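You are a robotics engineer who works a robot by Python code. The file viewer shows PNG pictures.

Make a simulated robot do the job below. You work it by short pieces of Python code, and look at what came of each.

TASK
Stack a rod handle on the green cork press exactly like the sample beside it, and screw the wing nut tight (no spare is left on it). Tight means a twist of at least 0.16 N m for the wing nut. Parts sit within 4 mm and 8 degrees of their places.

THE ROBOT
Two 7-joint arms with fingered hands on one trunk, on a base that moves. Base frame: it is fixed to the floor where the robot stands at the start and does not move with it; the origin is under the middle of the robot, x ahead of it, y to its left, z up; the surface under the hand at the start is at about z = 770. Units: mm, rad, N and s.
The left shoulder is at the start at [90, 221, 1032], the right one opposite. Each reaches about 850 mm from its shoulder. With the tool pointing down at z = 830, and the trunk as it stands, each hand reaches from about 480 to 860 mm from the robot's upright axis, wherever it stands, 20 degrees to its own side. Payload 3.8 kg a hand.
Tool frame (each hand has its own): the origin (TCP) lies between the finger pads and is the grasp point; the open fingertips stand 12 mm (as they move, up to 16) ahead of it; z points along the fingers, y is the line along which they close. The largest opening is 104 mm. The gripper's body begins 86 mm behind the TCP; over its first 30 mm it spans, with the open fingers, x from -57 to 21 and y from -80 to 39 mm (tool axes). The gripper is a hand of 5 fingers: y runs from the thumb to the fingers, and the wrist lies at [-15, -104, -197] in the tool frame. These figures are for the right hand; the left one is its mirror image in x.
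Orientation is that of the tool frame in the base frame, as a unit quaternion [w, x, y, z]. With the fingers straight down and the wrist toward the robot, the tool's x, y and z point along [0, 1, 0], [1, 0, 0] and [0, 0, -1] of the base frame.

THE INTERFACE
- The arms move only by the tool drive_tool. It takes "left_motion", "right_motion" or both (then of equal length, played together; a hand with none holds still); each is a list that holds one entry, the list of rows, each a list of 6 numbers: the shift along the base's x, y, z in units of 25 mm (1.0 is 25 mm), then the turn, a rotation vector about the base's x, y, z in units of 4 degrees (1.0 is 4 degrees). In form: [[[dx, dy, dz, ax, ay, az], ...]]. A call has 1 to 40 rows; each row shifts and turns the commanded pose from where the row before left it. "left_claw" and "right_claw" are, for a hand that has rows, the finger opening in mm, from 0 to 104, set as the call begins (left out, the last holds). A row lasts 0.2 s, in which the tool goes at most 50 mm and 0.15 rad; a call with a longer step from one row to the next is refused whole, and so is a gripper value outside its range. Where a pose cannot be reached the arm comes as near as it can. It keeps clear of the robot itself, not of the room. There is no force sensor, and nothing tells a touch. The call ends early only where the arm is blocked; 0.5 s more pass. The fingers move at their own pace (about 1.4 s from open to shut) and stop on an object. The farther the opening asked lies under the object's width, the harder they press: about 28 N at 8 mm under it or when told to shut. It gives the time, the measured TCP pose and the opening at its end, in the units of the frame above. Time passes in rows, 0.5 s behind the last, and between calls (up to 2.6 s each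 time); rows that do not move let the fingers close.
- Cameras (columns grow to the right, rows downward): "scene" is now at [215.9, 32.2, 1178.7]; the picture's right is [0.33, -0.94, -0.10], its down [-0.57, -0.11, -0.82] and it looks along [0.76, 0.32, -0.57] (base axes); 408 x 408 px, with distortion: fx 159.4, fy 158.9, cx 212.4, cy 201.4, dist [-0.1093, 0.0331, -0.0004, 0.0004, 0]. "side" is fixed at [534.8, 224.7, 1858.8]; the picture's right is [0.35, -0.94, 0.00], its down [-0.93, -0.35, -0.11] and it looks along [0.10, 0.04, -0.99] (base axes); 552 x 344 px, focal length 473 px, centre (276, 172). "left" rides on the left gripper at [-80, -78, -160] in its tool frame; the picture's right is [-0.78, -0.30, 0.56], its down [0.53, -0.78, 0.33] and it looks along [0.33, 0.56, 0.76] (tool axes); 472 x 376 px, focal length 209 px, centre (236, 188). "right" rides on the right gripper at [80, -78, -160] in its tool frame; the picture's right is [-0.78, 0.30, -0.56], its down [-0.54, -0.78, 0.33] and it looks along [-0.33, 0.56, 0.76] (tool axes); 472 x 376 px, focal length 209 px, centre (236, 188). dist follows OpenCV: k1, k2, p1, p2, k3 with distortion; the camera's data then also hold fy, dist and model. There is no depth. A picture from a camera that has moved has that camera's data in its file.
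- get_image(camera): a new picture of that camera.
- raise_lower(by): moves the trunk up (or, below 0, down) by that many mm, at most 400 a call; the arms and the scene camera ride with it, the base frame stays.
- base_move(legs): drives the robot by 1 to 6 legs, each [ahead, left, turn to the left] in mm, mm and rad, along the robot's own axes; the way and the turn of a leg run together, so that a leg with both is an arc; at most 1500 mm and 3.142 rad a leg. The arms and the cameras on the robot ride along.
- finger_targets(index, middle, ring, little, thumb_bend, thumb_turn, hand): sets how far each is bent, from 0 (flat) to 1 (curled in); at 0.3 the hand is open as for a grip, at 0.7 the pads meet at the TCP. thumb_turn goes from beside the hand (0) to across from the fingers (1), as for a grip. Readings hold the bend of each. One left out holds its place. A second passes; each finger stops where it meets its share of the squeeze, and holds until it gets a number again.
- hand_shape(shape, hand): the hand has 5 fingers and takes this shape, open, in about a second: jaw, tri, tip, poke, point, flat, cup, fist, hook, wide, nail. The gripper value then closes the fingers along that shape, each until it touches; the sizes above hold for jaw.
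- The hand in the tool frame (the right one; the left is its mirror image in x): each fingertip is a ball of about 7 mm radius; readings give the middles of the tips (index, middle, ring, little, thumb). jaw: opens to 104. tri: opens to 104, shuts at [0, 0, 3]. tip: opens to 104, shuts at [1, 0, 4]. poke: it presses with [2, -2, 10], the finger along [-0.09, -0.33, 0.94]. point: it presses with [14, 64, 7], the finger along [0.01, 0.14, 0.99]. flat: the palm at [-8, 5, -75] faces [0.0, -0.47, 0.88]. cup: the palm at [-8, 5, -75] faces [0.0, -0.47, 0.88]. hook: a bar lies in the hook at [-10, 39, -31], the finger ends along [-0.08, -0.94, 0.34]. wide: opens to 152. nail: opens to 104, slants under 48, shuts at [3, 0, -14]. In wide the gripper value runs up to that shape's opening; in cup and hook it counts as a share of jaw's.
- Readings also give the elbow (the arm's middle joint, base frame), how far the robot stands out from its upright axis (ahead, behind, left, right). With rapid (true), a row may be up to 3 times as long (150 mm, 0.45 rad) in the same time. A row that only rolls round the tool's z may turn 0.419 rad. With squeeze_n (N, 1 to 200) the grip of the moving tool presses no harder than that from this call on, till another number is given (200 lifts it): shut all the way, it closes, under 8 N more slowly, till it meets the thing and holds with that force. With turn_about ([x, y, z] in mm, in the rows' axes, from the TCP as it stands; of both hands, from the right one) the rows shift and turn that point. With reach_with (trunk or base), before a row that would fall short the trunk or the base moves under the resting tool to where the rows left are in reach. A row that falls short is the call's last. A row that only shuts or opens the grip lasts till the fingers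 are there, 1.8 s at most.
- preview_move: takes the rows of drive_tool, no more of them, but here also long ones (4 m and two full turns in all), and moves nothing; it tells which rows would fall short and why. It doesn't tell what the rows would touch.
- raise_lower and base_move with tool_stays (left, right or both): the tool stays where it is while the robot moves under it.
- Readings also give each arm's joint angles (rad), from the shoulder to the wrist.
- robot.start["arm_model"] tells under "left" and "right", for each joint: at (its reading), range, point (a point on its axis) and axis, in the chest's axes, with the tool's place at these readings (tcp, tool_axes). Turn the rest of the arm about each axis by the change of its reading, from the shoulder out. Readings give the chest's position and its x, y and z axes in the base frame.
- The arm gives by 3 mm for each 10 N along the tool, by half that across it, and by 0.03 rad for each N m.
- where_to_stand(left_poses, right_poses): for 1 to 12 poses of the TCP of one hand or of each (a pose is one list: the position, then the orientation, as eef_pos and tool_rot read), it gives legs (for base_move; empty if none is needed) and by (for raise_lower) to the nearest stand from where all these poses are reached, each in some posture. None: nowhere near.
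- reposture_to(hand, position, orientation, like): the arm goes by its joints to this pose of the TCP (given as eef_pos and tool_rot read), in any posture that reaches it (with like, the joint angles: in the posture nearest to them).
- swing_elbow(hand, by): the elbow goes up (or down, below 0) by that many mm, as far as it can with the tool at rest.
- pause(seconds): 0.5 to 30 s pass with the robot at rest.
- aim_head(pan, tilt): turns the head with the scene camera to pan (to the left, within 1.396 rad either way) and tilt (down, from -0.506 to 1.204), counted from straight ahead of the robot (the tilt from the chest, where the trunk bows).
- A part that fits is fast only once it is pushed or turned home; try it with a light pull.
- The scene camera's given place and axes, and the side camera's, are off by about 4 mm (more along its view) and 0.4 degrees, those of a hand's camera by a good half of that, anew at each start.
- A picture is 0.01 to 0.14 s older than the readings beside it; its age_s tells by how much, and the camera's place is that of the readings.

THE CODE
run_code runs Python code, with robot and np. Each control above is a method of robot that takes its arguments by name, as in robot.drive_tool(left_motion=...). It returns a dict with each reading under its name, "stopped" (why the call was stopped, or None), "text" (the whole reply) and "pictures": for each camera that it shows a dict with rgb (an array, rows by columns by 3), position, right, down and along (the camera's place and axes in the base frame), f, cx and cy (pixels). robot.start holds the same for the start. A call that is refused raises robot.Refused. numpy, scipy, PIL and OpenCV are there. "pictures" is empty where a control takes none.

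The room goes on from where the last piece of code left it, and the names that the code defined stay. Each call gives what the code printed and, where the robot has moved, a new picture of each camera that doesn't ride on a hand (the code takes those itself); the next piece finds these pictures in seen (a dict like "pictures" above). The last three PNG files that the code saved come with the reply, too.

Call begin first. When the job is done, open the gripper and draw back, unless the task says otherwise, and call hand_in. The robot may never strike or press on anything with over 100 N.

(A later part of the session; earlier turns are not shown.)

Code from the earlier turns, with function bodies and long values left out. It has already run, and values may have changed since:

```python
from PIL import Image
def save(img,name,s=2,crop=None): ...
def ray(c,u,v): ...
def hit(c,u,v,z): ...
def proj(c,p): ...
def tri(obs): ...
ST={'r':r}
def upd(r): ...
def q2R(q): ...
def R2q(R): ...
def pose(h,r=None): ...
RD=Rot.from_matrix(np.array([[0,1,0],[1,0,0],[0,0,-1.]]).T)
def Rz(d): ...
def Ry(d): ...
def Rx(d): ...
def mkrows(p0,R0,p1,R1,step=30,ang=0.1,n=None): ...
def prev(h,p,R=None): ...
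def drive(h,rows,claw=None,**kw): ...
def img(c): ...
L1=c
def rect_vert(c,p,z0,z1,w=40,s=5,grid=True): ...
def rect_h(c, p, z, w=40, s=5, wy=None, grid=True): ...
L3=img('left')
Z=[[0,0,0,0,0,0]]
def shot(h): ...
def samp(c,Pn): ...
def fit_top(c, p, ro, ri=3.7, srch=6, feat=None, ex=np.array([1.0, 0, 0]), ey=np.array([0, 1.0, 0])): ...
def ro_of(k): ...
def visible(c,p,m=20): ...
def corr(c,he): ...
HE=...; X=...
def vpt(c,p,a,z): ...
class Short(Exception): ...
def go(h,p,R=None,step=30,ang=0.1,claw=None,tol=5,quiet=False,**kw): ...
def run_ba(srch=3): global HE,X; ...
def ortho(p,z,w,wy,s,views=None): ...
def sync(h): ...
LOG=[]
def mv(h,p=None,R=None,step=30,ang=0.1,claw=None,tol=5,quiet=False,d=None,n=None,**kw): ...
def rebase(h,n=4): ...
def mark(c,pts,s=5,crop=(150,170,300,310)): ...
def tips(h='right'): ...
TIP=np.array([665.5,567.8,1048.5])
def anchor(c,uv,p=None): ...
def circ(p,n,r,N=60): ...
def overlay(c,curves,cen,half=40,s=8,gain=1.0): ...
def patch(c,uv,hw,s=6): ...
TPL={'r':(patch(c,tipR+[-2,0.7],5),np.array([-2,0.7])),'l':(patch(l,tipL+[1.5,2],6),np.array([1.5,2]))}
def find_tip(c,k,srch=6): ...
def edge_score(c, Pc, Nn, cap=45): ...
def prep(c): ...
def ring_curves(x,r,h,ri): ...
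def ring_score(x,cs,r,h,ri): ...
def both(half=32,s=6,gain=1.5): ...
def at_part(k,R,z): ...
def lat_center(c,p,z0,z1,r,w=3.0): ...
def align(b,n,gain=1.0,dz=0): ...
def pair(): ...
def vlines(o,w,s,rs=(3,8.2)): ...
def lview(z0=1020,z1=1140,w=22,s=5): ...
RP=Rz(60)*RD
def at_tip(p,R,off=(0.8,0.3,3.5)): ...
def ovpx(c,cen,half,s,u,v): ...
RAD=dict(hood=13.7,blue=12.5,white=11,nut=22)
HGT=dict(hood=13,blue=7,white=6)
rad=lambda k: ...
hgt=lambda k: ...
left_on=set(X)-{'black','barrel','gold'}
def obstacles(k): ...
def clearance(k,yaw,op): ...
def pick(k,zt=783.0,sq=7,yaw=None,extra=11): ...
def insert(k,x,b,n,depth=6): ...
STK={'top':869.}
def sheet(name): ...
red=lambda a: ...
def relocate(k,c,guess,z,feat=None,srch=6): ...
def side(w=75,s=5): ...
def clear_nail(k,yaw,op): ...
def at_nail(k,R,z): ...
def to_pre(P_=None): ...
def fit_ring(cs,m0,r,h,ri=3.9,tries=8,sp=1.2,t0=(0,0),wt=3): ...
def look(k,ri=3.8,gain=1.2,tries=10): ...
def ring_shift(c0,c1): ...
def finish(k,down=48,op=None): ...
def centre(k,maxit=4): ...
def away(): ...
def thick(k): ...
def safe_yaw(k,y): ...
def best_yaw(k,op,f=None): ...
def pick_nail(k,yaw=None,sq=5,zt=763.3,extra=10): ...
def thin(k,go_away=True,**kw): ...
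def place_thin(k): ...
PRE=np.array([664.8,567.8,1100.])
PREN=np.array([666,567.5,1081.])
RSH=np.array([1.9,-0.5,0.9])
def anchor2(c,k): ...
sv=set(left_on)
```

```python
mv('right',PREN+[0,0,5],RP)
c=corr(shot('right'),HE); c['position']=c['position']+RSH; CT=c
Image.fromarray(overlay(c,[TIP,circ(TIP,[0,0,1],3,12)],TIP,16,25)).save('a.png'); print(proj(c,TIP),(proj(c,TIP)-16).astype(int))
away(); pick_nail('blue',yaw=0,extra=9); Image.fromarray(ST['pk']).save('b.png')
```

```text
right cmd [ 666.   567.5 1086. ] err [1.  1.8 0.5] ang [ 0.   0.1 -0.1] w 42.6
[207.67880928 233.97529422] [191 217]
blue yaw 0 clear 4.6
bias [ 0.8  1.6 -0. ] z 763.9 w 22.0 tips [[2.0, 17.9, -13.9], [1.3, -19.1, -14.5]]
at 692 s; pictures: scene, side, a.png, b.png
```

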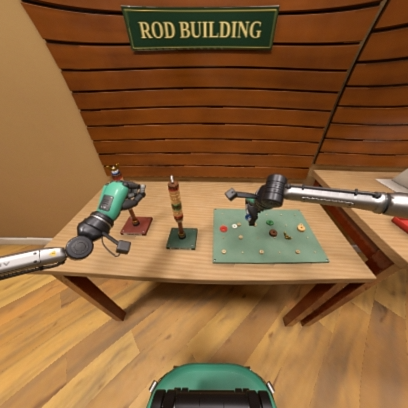

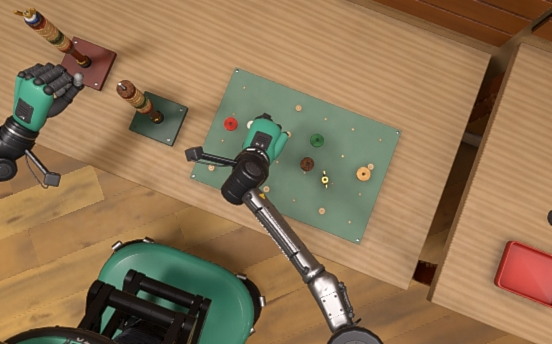

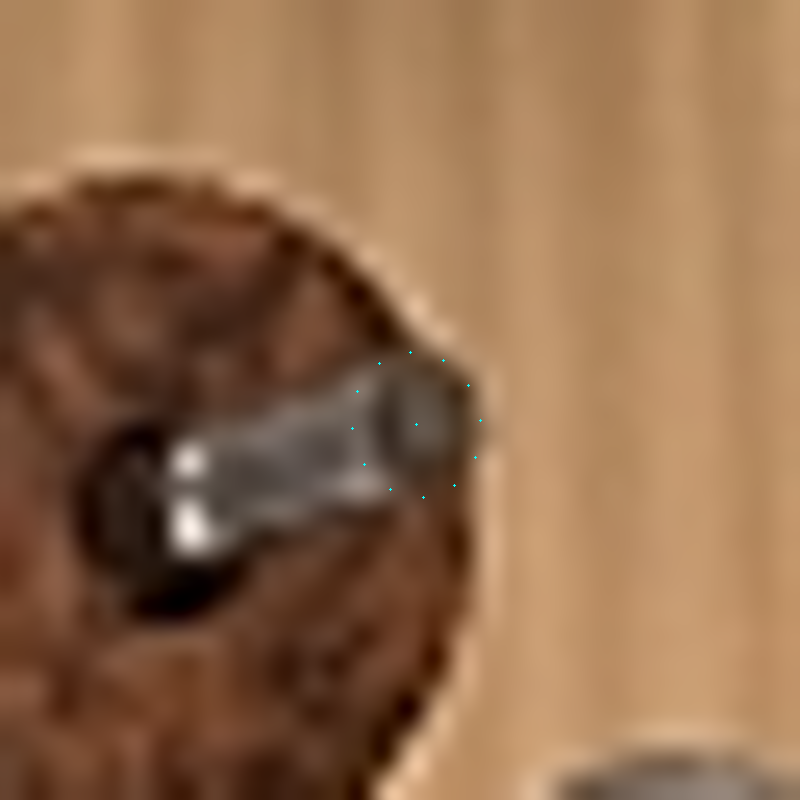

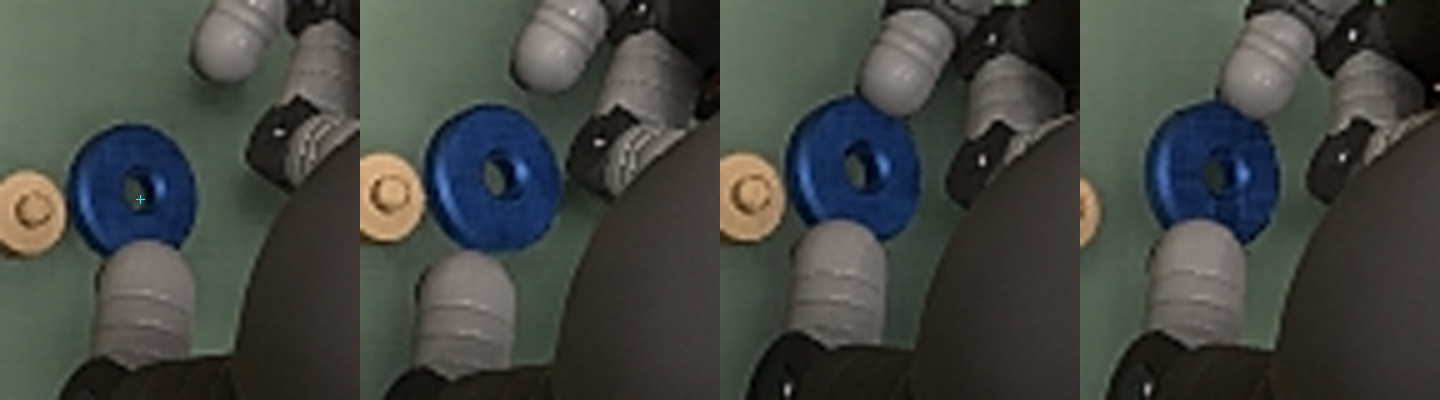

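```python
TPL['r']=(patch(CT,np.array([207.8,233.7])+[-3,1],5),np.array([-3,1.]))
def anchor2(c,k):
    u,s=find_tip(c,k,4)
    if k=='l':
        cA=anchor(c,u) if s>0.75 else dict(c,position=c['position']+np.array([-0.9,-2.5,-0.15])); a=-0.3; e=lat_center(cA,TIP,1030,1044,2.9,1.7)[2]
        cA['position']=cA['position']-a*e
    else:
        cA=anchor(c,u)
        if s<0.7 or np.linalg.norm(cA['position']-c['position']-RSH)>2.4: cA=dict(c,position=c['position']+RSH); s=-s
    return cA,round(s,2)
STK['top']=1020.
k='blue'; to_pre(PREN+[0,0,3]); ST['mt']=np.array([1.5,0,-8.5]); ST['wt']=1
x,b,n,ok=centre(k); print(ok); Image.fromarray(ST['ov']).save('b.png')
```

```text
0.9 0.9 [ 2.3 -0.3  1.2] [-1.  -2.8 -0.2]
 ring [ 666.9  569.3 1093.8    0.8   -4.1] score 8665 bottom-tip [ 1.3  1.7 42.1] vs prior [2.2 1.1 1.3]
right cmd [ 664.7  565.4 1084.1] err [ 3.1  0.8 -0.6] ang [-0.2  0.2 -0.1] w 21.7
0.84 0.97 [ 2.1 -0.7  1.1] [-1.  -2.8 -0.2]
 ring [ 665.6  566.8 1093.9    0.    -1.7] score 8770 bottom-tip [ 0.1 -0.9 42.1] vs prior [ 0.1 -0.9  0. ]
right cmd [ 664.6  566.3 1084.1] err [ 2.3  1.4 -0.8] ang [-0.3  0.3 -0.1] w 21.7
-0.84 0.96 [ 1.9 -0.5  0.9] [-1.  -2.8 -0.2]
 ring [ 665.6  569.7 1094.2   -2.7   -4.3] score 8208 bottom-tip [ 0.2  2.2 42.5] vs prior [0.1 2.  0.3]
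right cmd [ 664.2  563.8 1084.3] err [ 1.4  2.1 -0. ] ang [ 0.  -0.  -0.2] w 21.7
0.78 0.95 [ 0.8 -0.9  0.3] [-0.9 -2.5 -0.1]
 ring [ 665.3  566.1 1094.5   -1.6   -5.4] score 8444 bottom-tip [-0.1 -1.4 42.8] vs prior [-0.1 -1.7  0.3]
False
at 699 s; pictures: scene, side, b.png
```

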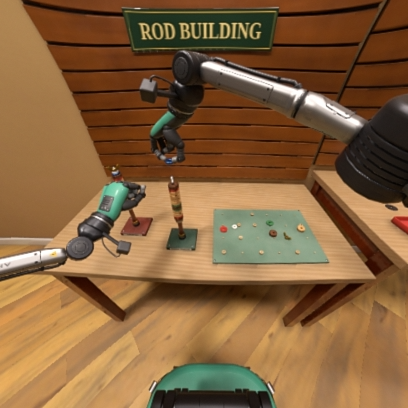

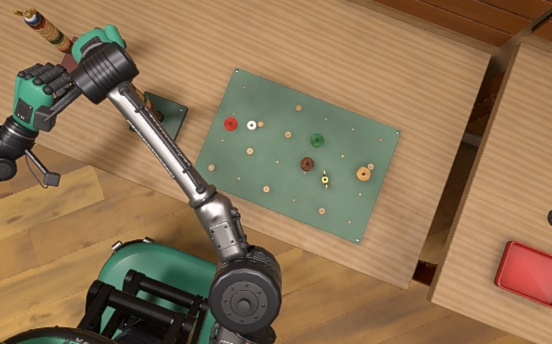

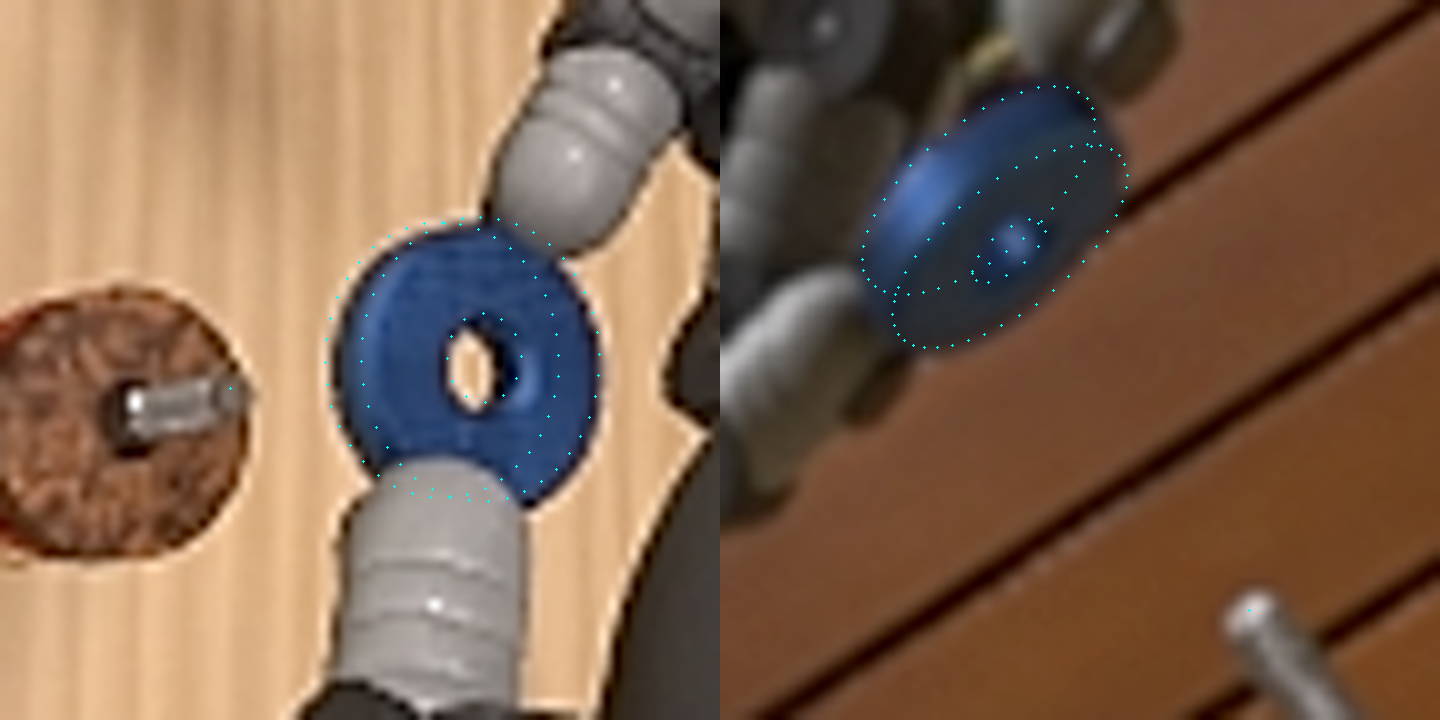

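```python
ok=insert('blue',x,b,np.array([0,0,1.]),depth=5); print(ok)
Image.fromarray(np.hstack(ST['ins'])).resize((1000,1000)).save('a.png')
```

```text
right cmd [ 664.2  565.3 1050.5] err [ 2.3  1.8 -0.1] ang [ 0.1  0.2 -0.2] w 21.3
 shift px [-0.7  0. ] 0.94 arm give [ 0.  -1.2  0.7]
True
at 703 s; pictures: scene, side, a.png
```

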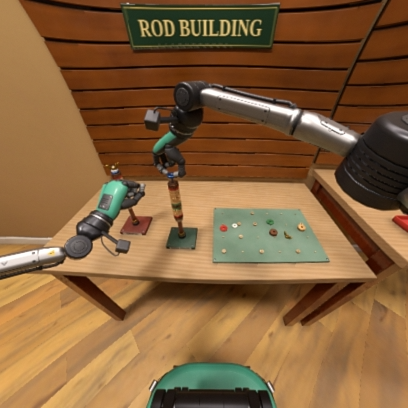

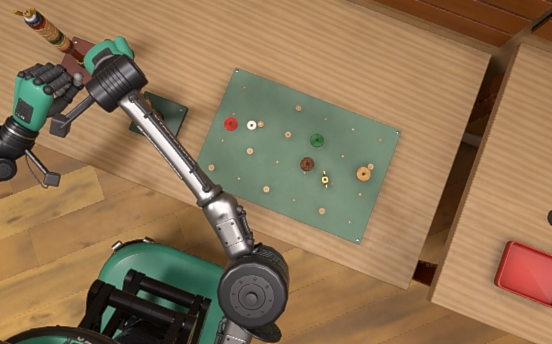

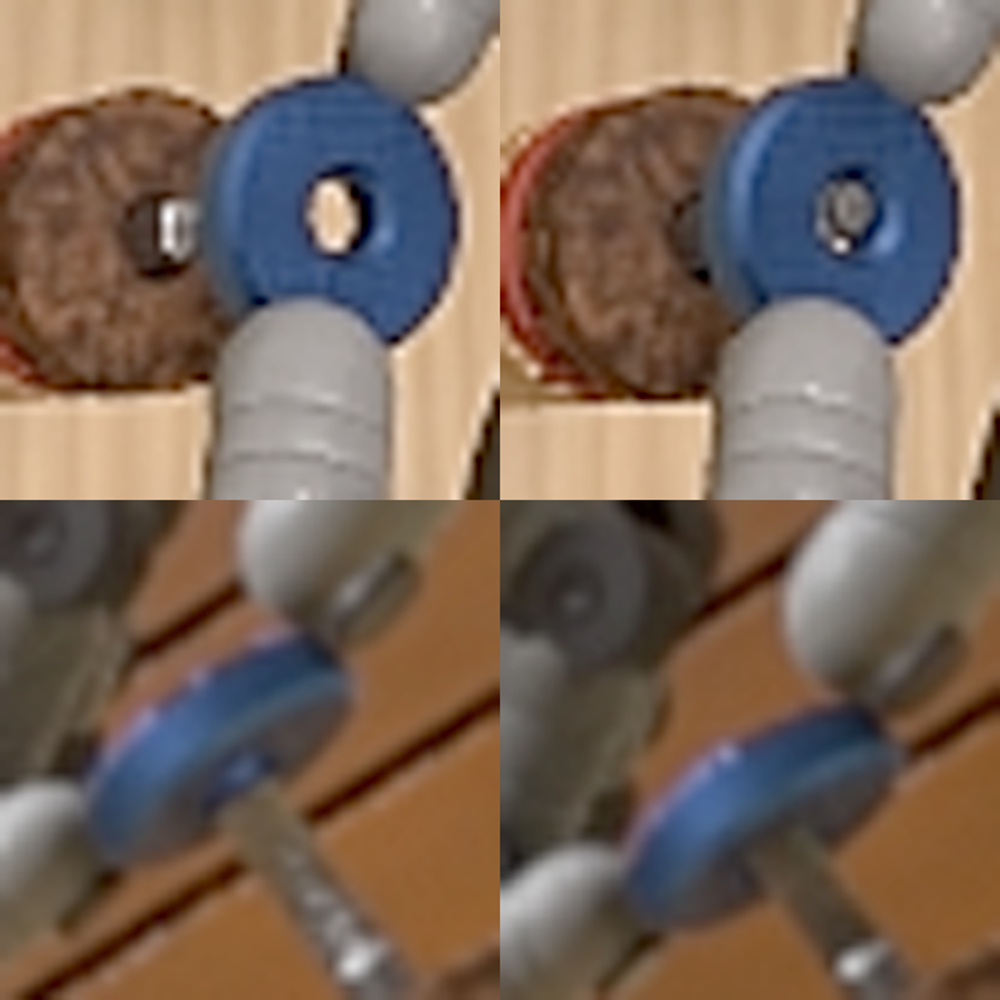

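```python
finish('blue',7,36); sheet('a.png')
print(rebase('right',8))
mv('right',PREN+[0,0,5],RP)
c=corr(shot('right'),HE); c['position']=c['position']+RSH; CT=c
Image.fromarray(overlay(c,[TIP,circ(TIP,[0,0,1],3,12)],TIP,16,20)).save('c.png'); print(proj(c,TIP),(proj(c,TIP)-16).astype(int))
away(); pick_nail('white',yaw=35); Image.fromarray(ST['pk']).save('b.png')
```

```text
[ 2.09832921  1.09163286 -0.40440885]
right cmd [ 666.   567.5 1086. ] err [-1.   0.  -0.8] ang [-0.3 -0.1 -0.1] w 35.8
[210.30543127 231.74111194] [194 215]
white yaw 35 clear 8.9
bias [-0.9  0.1  0.9] z 762.8 w 14.6 tips [[3.5, 13.6, -13.2], [3.1, -16.1, -15.1]]
at 722 s; pictures: scene, side, a.png, c.png, b.png
```

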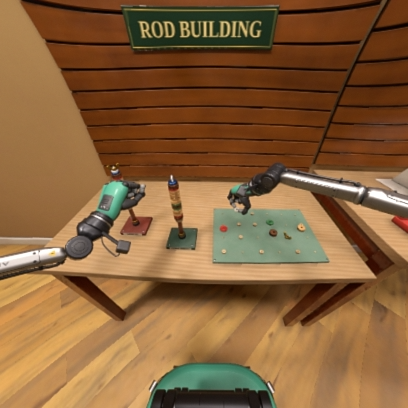

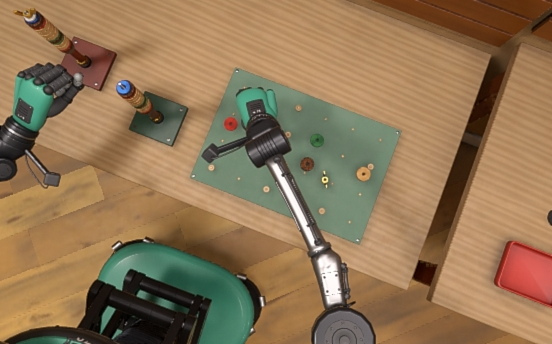

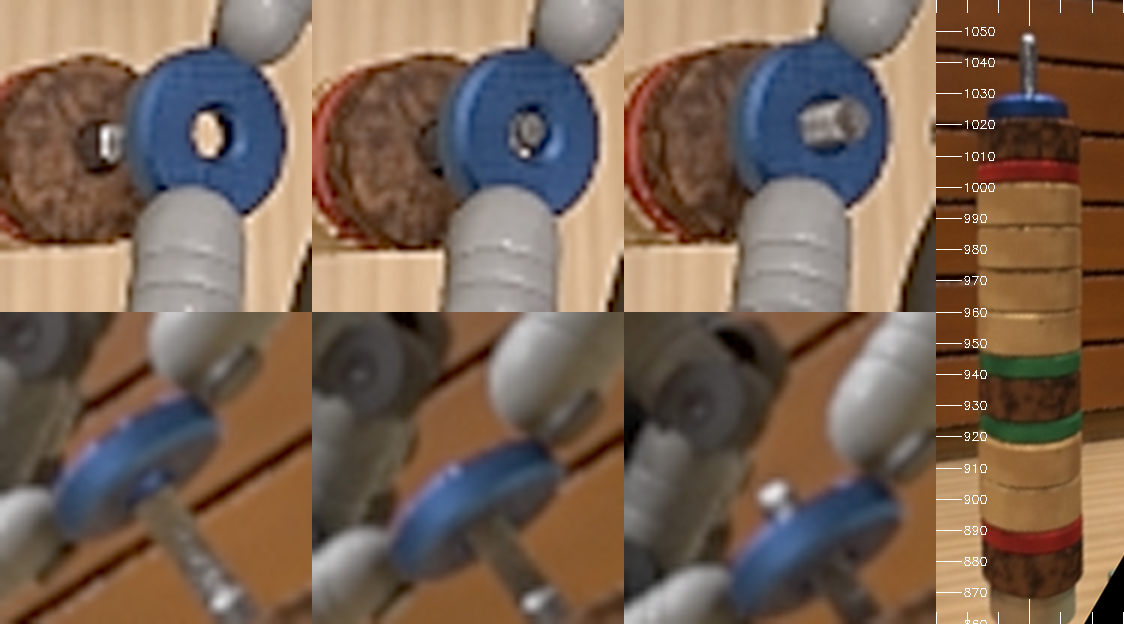

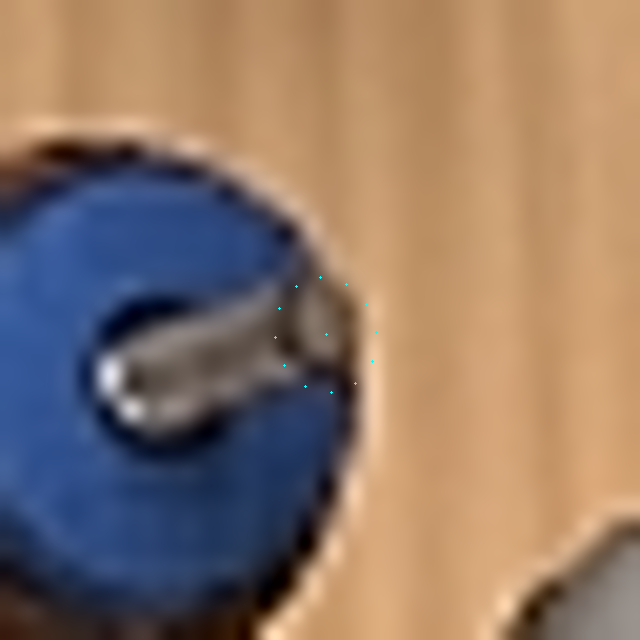

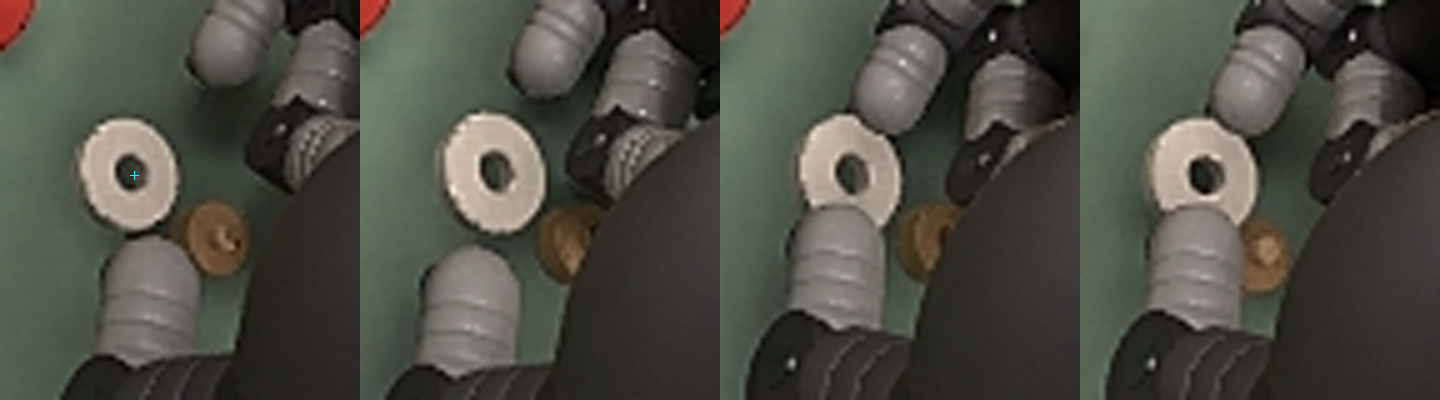

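```python
TPL['r']=(patch(CT,np.array([194+318/20,215+322/20])+[-3,1],5),np.array([-3,1.]))
STK['top']=1027.
k='white'; RAD['white']=11; HGT['white']=5.5
to_pre(PREN+[0,0,0]); ST['mt']=np.array([3,0,-7.5]); ST['wt']=0.5
print(ST['r']['right_fingertips'])
x,b,n=look(k,tries=20); Image.fromarray(ST['ov']).save('b.png')
```

```text
[[4.2, 13.5, -13.3], [-9.1, -3.4, -57.0], [-25.3, -5.2, -63.7], [-37.0, -5.8, -68.7], [1.9, -16.5, -14.4]]
0.94 0.96 [ 1.2 -1.4  0.5] [-1.  -2.8 -0.2]
 ring [ 663.9  568.2 1090.9   -3.9   -4.4] score 7899 bottom-tip [-1.5  0.6 39.9] vs prior [ 0.5 -0.8  2.4]
at 727 s; pictures: scene, side, b.png
```

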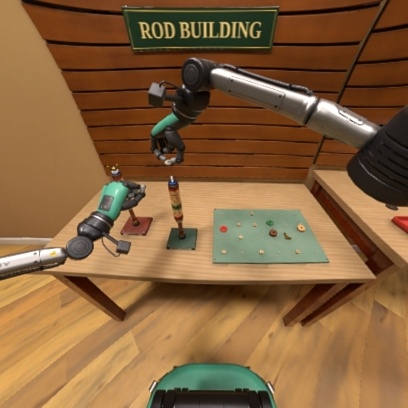

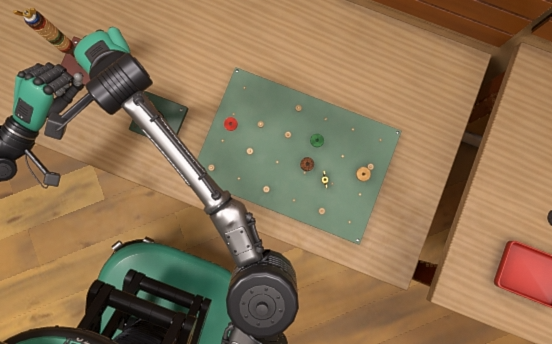

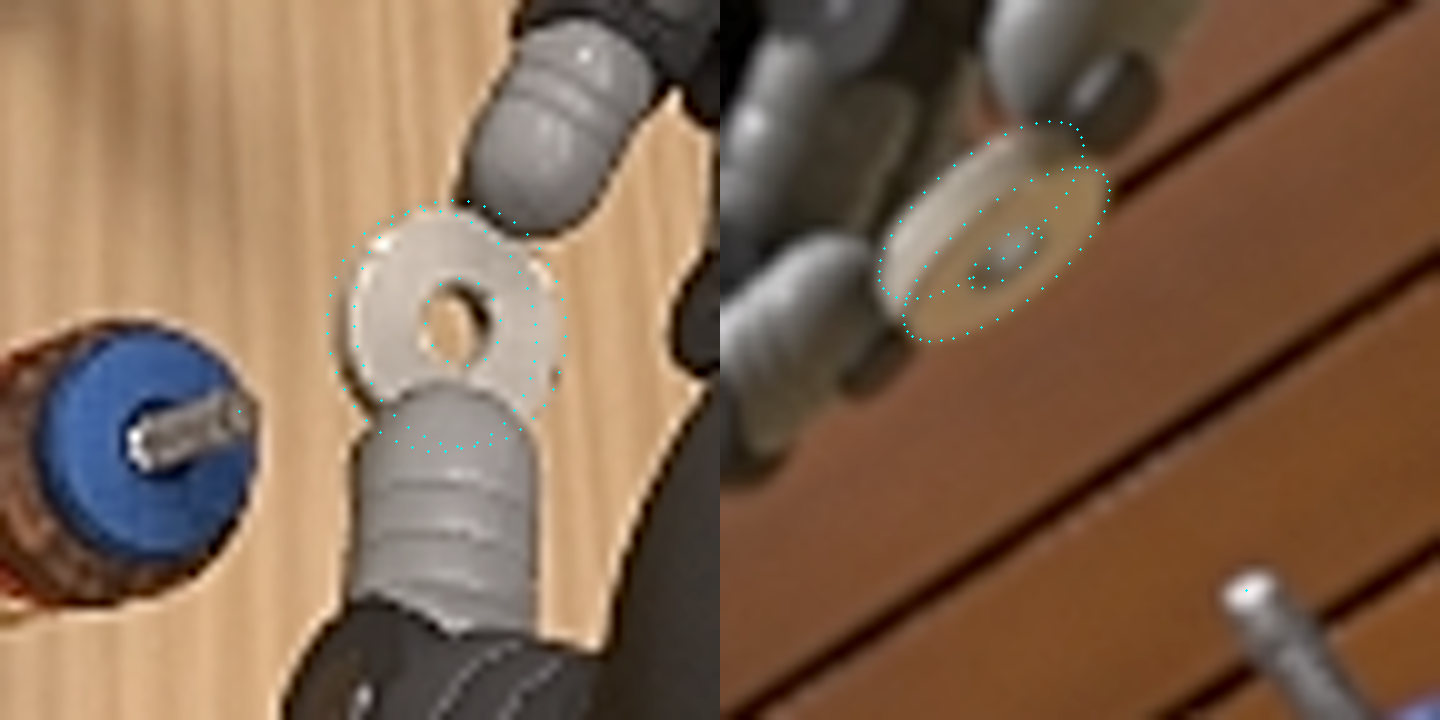

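```python
RAD['white']=10.6; HGT['white']=5.3
align(b,n,0.6); x,b,n=look(k,tries=14); Image.fromarray(ST['ov']).save('b.png')
if np.linalg.norm((b-TIP)[:2])<1.3:
    ok=insert(k,x,b,np.array([0,0,1.]),depth=5); print(ok)
    Image.fromarray(np.hstack(ST['ins'])).resize((900,900)).save('a.png')
```

```text
right cmd [ 667.2  566.6 1081. ] err [ 0.4  1.4 -0.3] ang [-0.2  0.3 -0.2] w 14.3
0.84 0.96 [ 0.1 -1.  -0. ] [-1.  -2.9 -0.3]
 ring [ 664.7  568.1 1089.3   -0.9   -1.6] score 8354 bottom-tip [-0.8  0.3 38.4] vs prior [-0.8  0.3 -1.6]
right cmd [ 668.   566.2 1051.6] err [ 0.8  1.3 -0.2] ang [-0.1  0.1 -0.2] w 14.3
 shift px [ 0.3 -0.3] 0.92 arm give [-1.  -0.7  1.2]
True
at 731 s; pictures: scene, side, b.png, a.png
```

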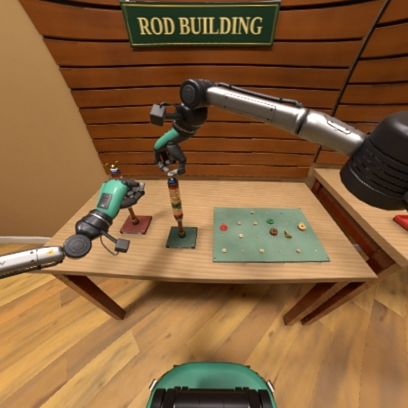

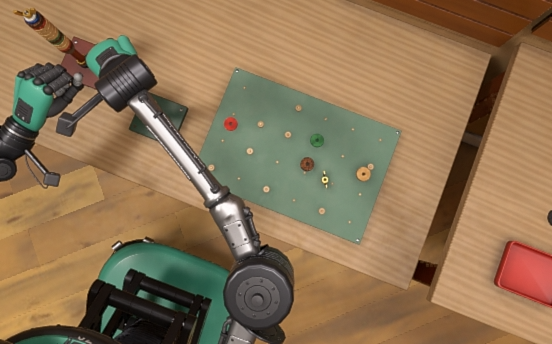

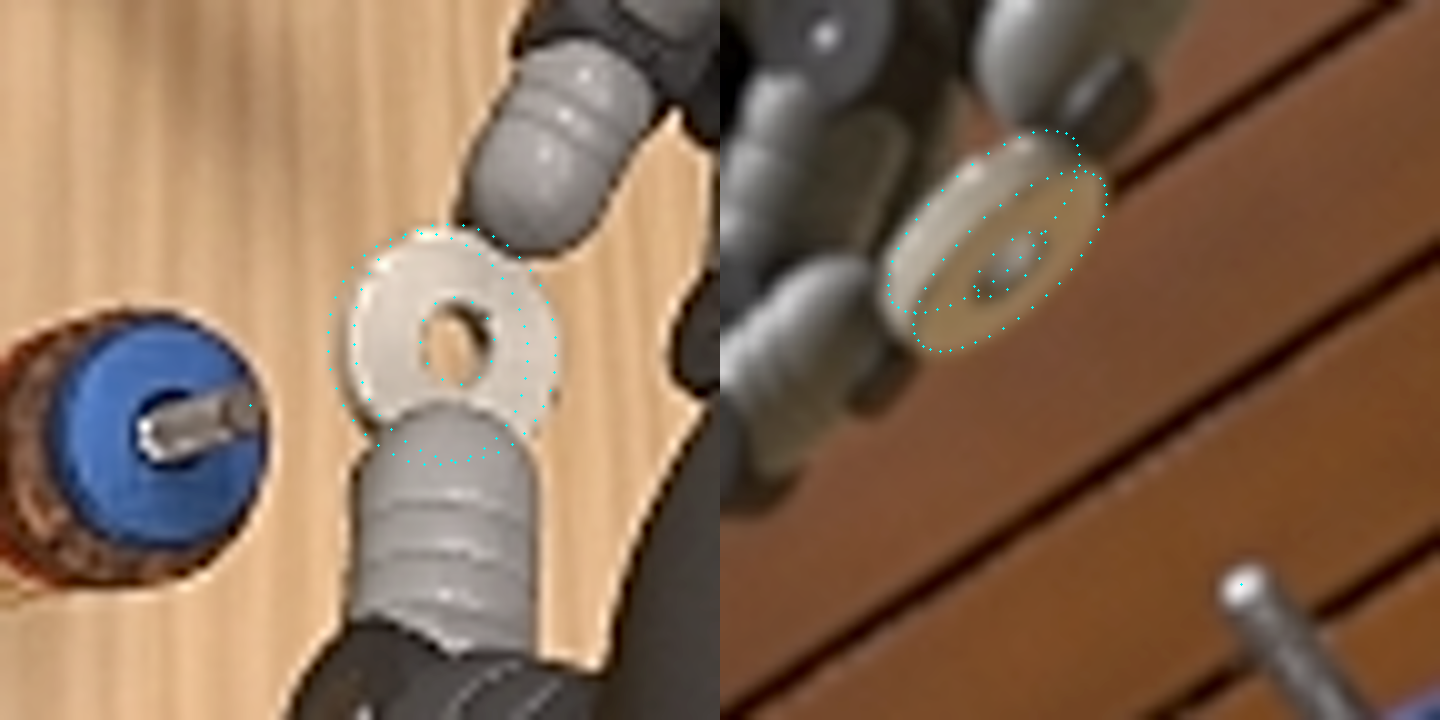

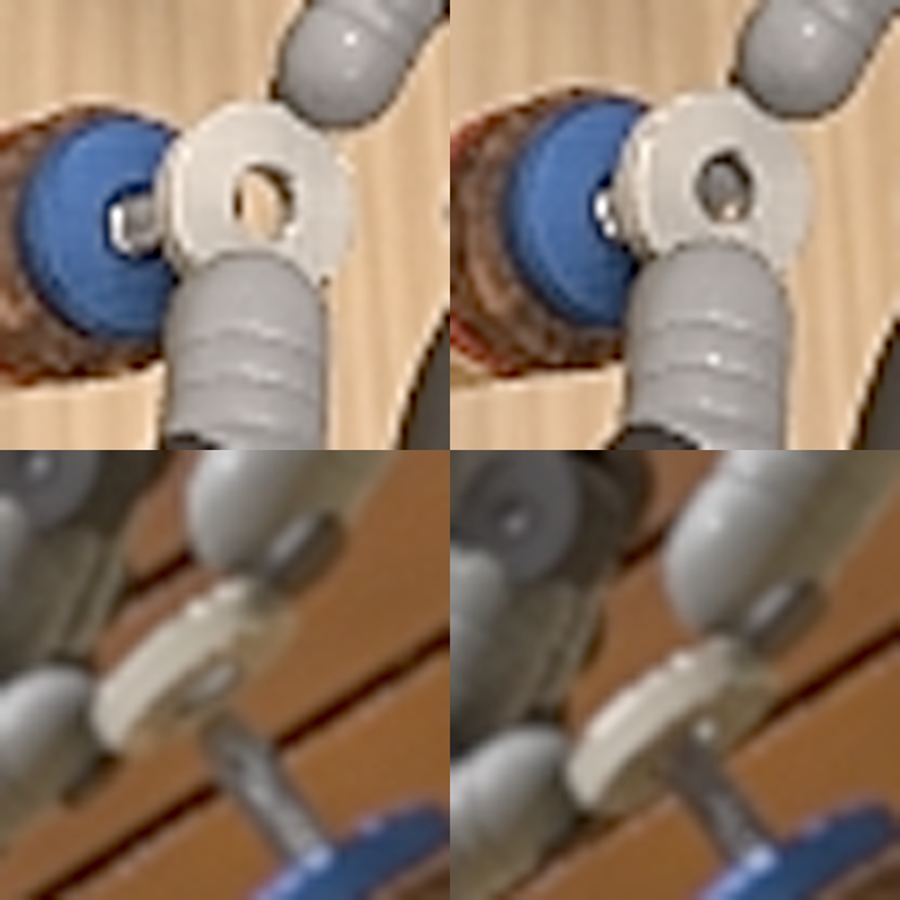

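```python
finish('white',8,32)
l=dict(img('left')); l['position']=l['position']+np.array([-1,-2.8,-0.2])
Image.fromarray(np.hstack([rect_vert(l,TIP,860,1065,32,5),rect_vert(L1,[729.5,780],860,1065,32,5)])).save('a.png')
mv('right',PRE,RP); CT=corr(shot('right'),HE); CT['position']=CT['position']+RSH
Image.fromarray(overlay(CT,[TIP,circ(TIP,[0,0,1],3,12)],TIP,16,20)).save('c.png'); print(proj(CT,TIP),(proj(CT,TIP)-16).astype(int))
away(); upd(robot.hand_shape(shape='tri',hand='right'))
NV=[]
for yw in (70,27,-20,-63):
    R=Rz(yw)*RD
    mv('right',np.r_[X['nut'][:2],850],R,claw=50,quiet=True)
    mv('right',np.r_[X['nut'][:2],815]+R.apply([-10,0,0]),R,quiet=True,step=20)
    NV.append(corr(shot('right'),HE))
    mv('right',d=[0,0,30],quiet=True)
Image.fromarray(np.hstack([overlay(c,[],X['nut']+[0,0,2],28,7,1.3) for c in NV])).save('b.png')
```

```text
right cmd [ 664.8  567.8 1100. ] err [ 1.8 -0.2  0.2] ang [ 0.2 -0.1 -0.1] w 32.8
[203.34249903 236.36771283] [187 220]
at 754 s; pictures: scene, side, a.png, c.png, b.png
```

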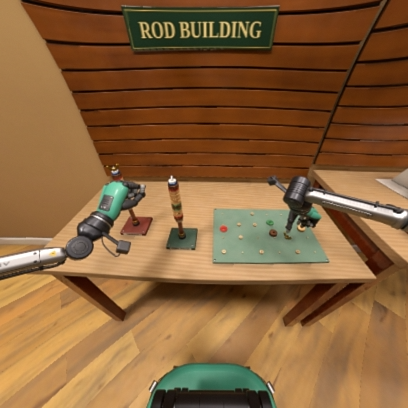

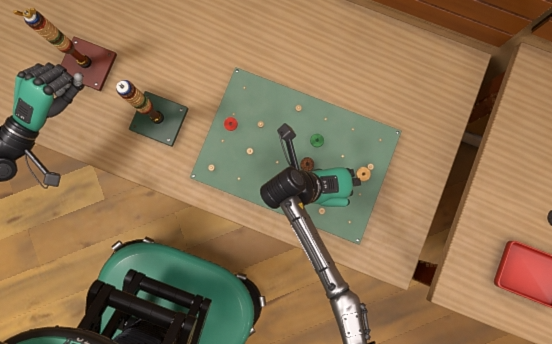

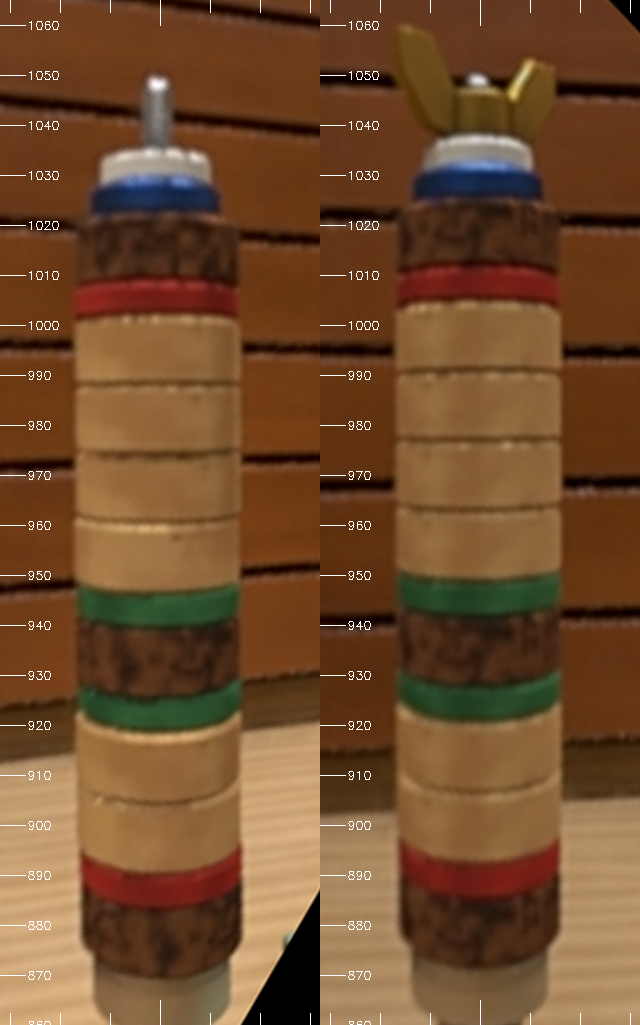

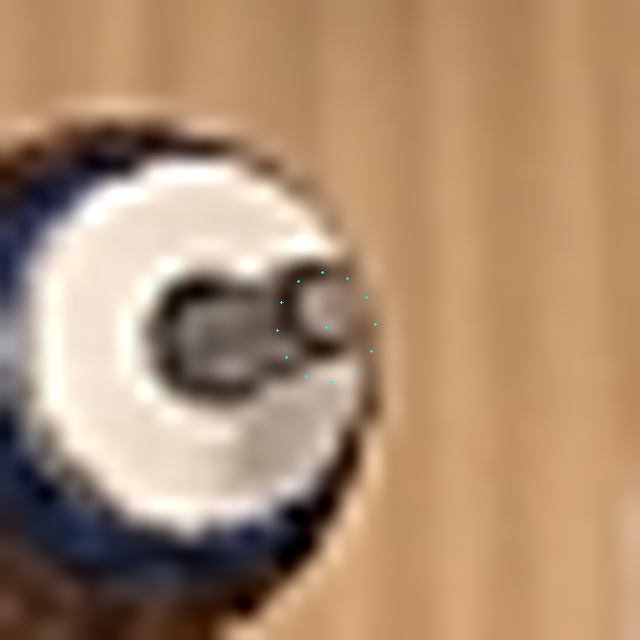

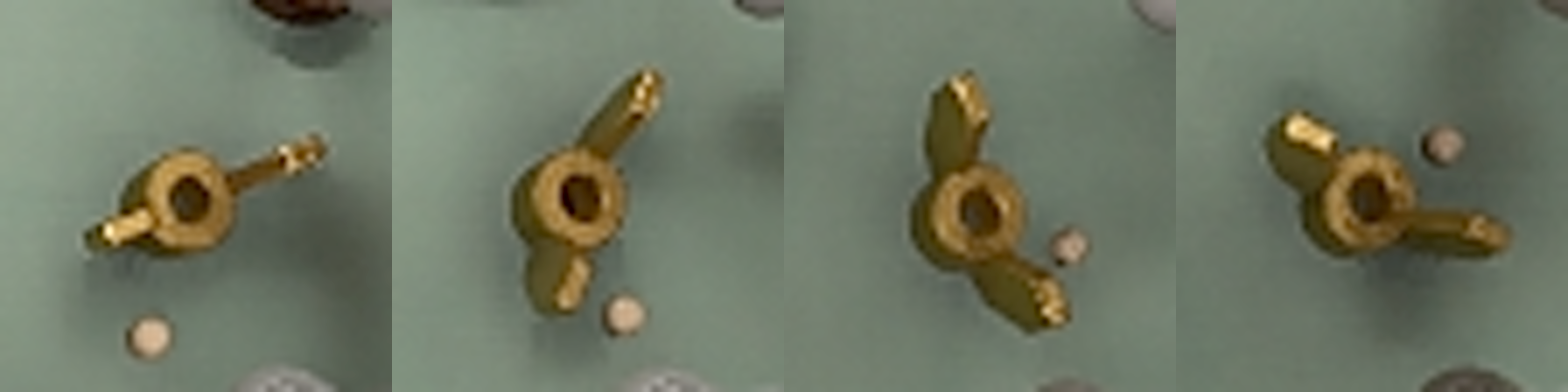

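```python
TPL['r']=(patch(CT,np.array([187+322/20,220+308/20])+[-3,1],5),np.array([-3,1.]))
cen=X['nut']+[0,0,2]
def T4(pts): return tri([(c,*ovpx(c,cen,28,7,u-392*i,v)) for i,(c,(u,v)) in enumerate(zip(NV,pts))])
hub=T4([(189,199),(580,197),(978,210),(1370,197)]); print(hub)
wa=T4([(305,154),(648,88),(965,88),(1300,126)]); print(wa)
wb=T4([(112,232),(570,293),(1050,305),(1480,230)]); print(wb)
d=wa[0]-wb[0]; print(np.degrees(np.arctan2(d[1],d[0])),np.linalg.norm(d))
Image.fromarray(np.hstack([rect_vert(c,hub[0],755,800,26,10) for c in (NV[2],NV[3])]+[rect_vert(L3,[729.5,780],1020,1065,26,10)])).save('a.png')
```

```text
(array([664.19099618, 156.04844087, 781.12738919]), [array([0.6, 0.3]), array([-0. ,  0.5]), array([-0.4, -0.5]), array([0.2, 0.8])])
(array([679.04306357, 163.32575834, 789.52404663]), [array([0.9, 0.4]), array([0. , 0.6]), array([-0.4, -0.3]), array([0. , 1.1])])
(array([650.55484218, 147.75043644, 788.24640312]), [array([1.3, 0.8]), array([-0.5,  0.6]), array([-0.8, -0.7]), array([0.8, 1. ])])
28.666683683957768 32.49310362708538
at 754 s; pictures: a.png
```

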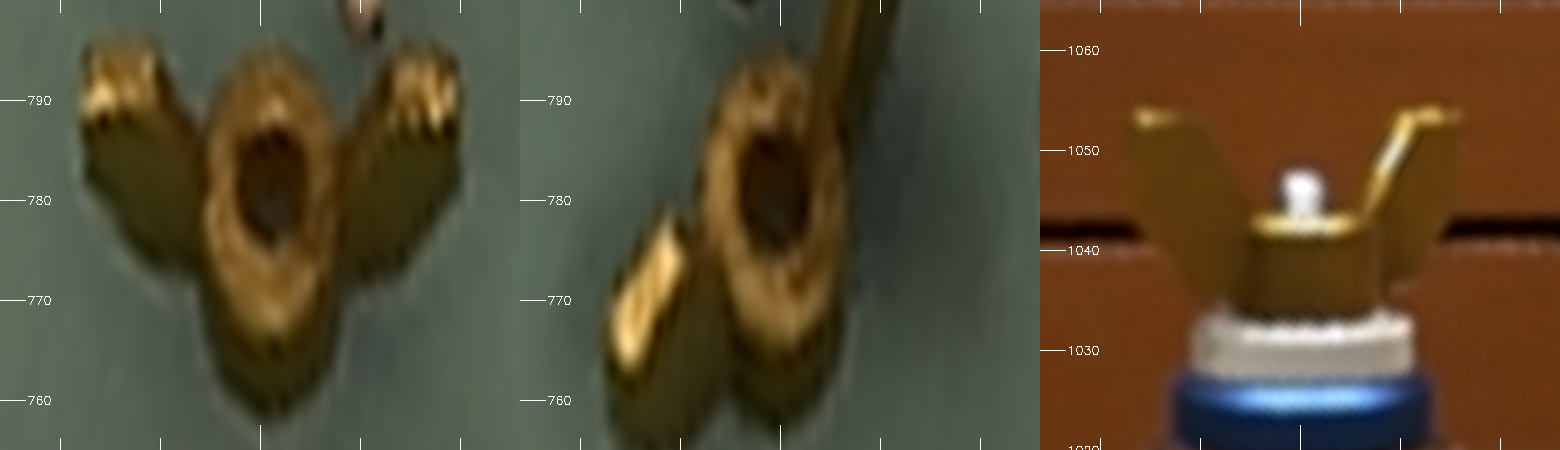

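```python
X['nut']=np.array([664.4,155.7,780.5]); RAD['nut']=7; HGT['nut']=10
k='nut'; R=Rz(-62)*RD
print(rebase('right',6))
def at_nut(R,z): return np.r_[X['nut'][:2],z]-R.apply([0.1,1.2,0])
mv('right',at_nut(R,830),R,claw=24,quiet=True)
mv('right',at_nut(R,812),R,quiet=True,step=10)
mv('right',at_nut(R,798),R,quiet=True,step=7)
e=np.mean([l[1] for l in LOG[-3:]],0); print(e,ST['r']['right_fingertips'])
c1=corr(shot('right'),HE); a1=mark(c1,[X[k]]+tips(),7,(195,190,275,280))
mv('right',at_nut(R,788)-e,R,step=4)
c2=corr(shot('right'),HE)
Image.fromarray(np.hstack([a1,mark(c2,[X[k]]+tips(),7,(195,190,275,280))])).save('a.png')
```

```text
[-0.55657777  0.31227707  0.23333333]
[ 0.25166063 -0.41258996 -0.46666667] [[9.5, 19.4, 3.8], [-8.7, 19.3, 3.9], [-25.1, -7.1, -55.7], [-35.5, -7.6, -62.6], [0.1, -20.2, 2.5]]
right cmd [663.5 157.1 788.5] err [-0.5 -1.7 -0.5] ang [-0.3  0.2  0. ] w 25.5
at 758 s; pictures: scene, side, a.png
```

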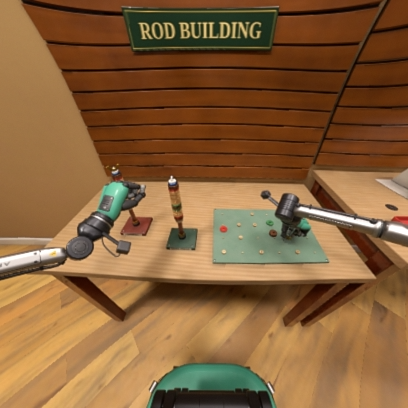

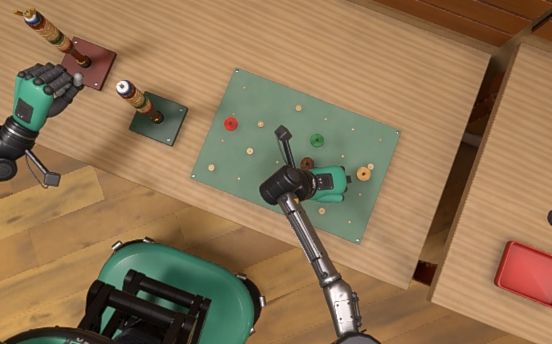

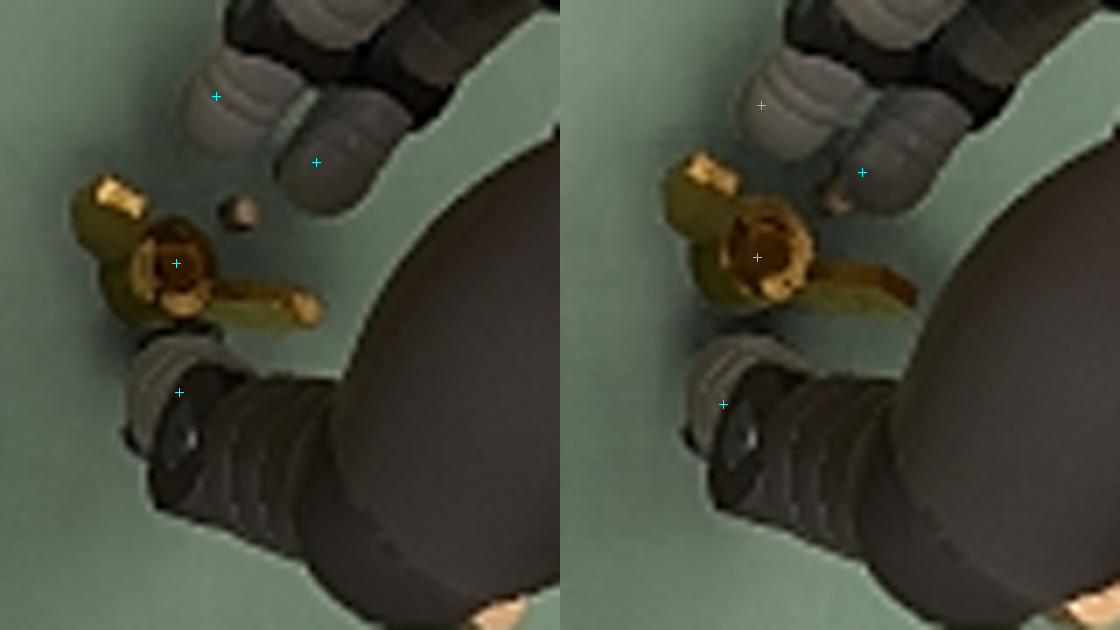

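```python
mv('right',d=[0,0,40],step=10)
upd(robot.hand_shape(shape='tip',hand='right'))
R=Rz(-52)*RD
def at_nut2(R,z): return np.r_[X['nut'][:2],z]-R.apply([0.7,0,0])
mv('right',at_nut2(R,820),R,claw=24,quiet=True)
mv('right',at_nut2(R,806),R,quiet=True,step=10)
mv('right',at_nut2(R,796),R,quiet=True,step=7)
e=np.mean([l[1] for l in LOG[-4:]],0); print(e,ST['r']['right_fingertips'])
mv('right',at_nut2(R,788)-e,R,step=4)
c1=corr(shot('right'),HE)
Image.fromarray(rect_h(c1,X['nut'],781,32,10)).save('a.png'); print([t.round(1) for t in tips()])
```

```text
right cmd [663.5 157.1 828.5] err [-0.5 -0.8  1.2] ang [-0.3  0.2  0. ] w 25.5
[-0.58546404 -0.9830727   0.00833333] [[0.1, 18.4, 3.7], [-9.3, -4.1, -48.0], [-25.4, -7.7, -55.5], [-35.8, -8.6, -61.9], [-0.1, -20.1, 2.9]]
right cmd [664.4 156.3 788. ] err [ 0.1 -1.2 -0.6] ang [-0.4  0.1  0.1] w 22.5
[array([675.8, 141.8, 784.3]), array([654.6, 153.8, 836. ]), array([639.7, 146.7, 843.5]), array([630.9, 141. , 849.9]), array([652. , 172. , 785.1])]
at 764 s; pictures: scene, side, a.png
```

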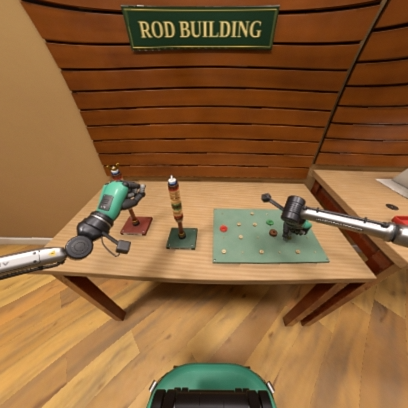

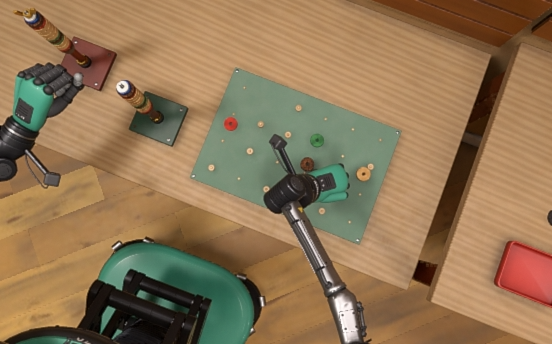

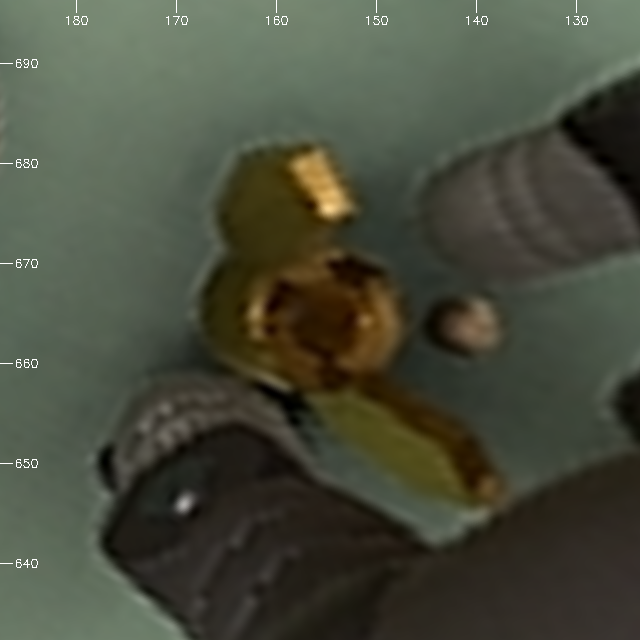

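```python
mv('right',at_nut2(R,782)-e+[0,-0.3,0],R,step=2)
drive('right',Z,0,squeeze_n=6); r=drive('right',Z*2); print(r['right_width'],r['right_fingertips'])
cb=img('right')
r=mv('right',d=[0,0,20],step=6); print(r['right_fingertips'])
cc=img('right')
Image.fromarray(np.hstack([mark(x,[],7,(195,190,275,280)) for x in (cb,cc)])).save('a.png')
```

```text
right cmd [664.4 156.  782. ] err [-0.7 -1.1  0.7] ang [-0.4  0.1  0.1] w 22.5
11.1 [[0.9, 11.2, 3.9], [-8.5, -1.6, -58.1], [-24.8, -5.6, -65.7], [-35.9, -7.1, -69.6], [-0.2, -14.5, 3.3]]
right cmd [664.4 156.  802. ] err [-1.2 -0.2  0.5] ang [-0.4  0.1  0.1] w 11.1
[[0.9, 11.2, 3.9], [-8.5, -1.6, -58.1], [-25.2, -4.4, -65.9], [-37.1, -5.7, -71.1], [-0.2, -14.5, 3.3]]
at 769 s; pictures: scene, side, a.png
```

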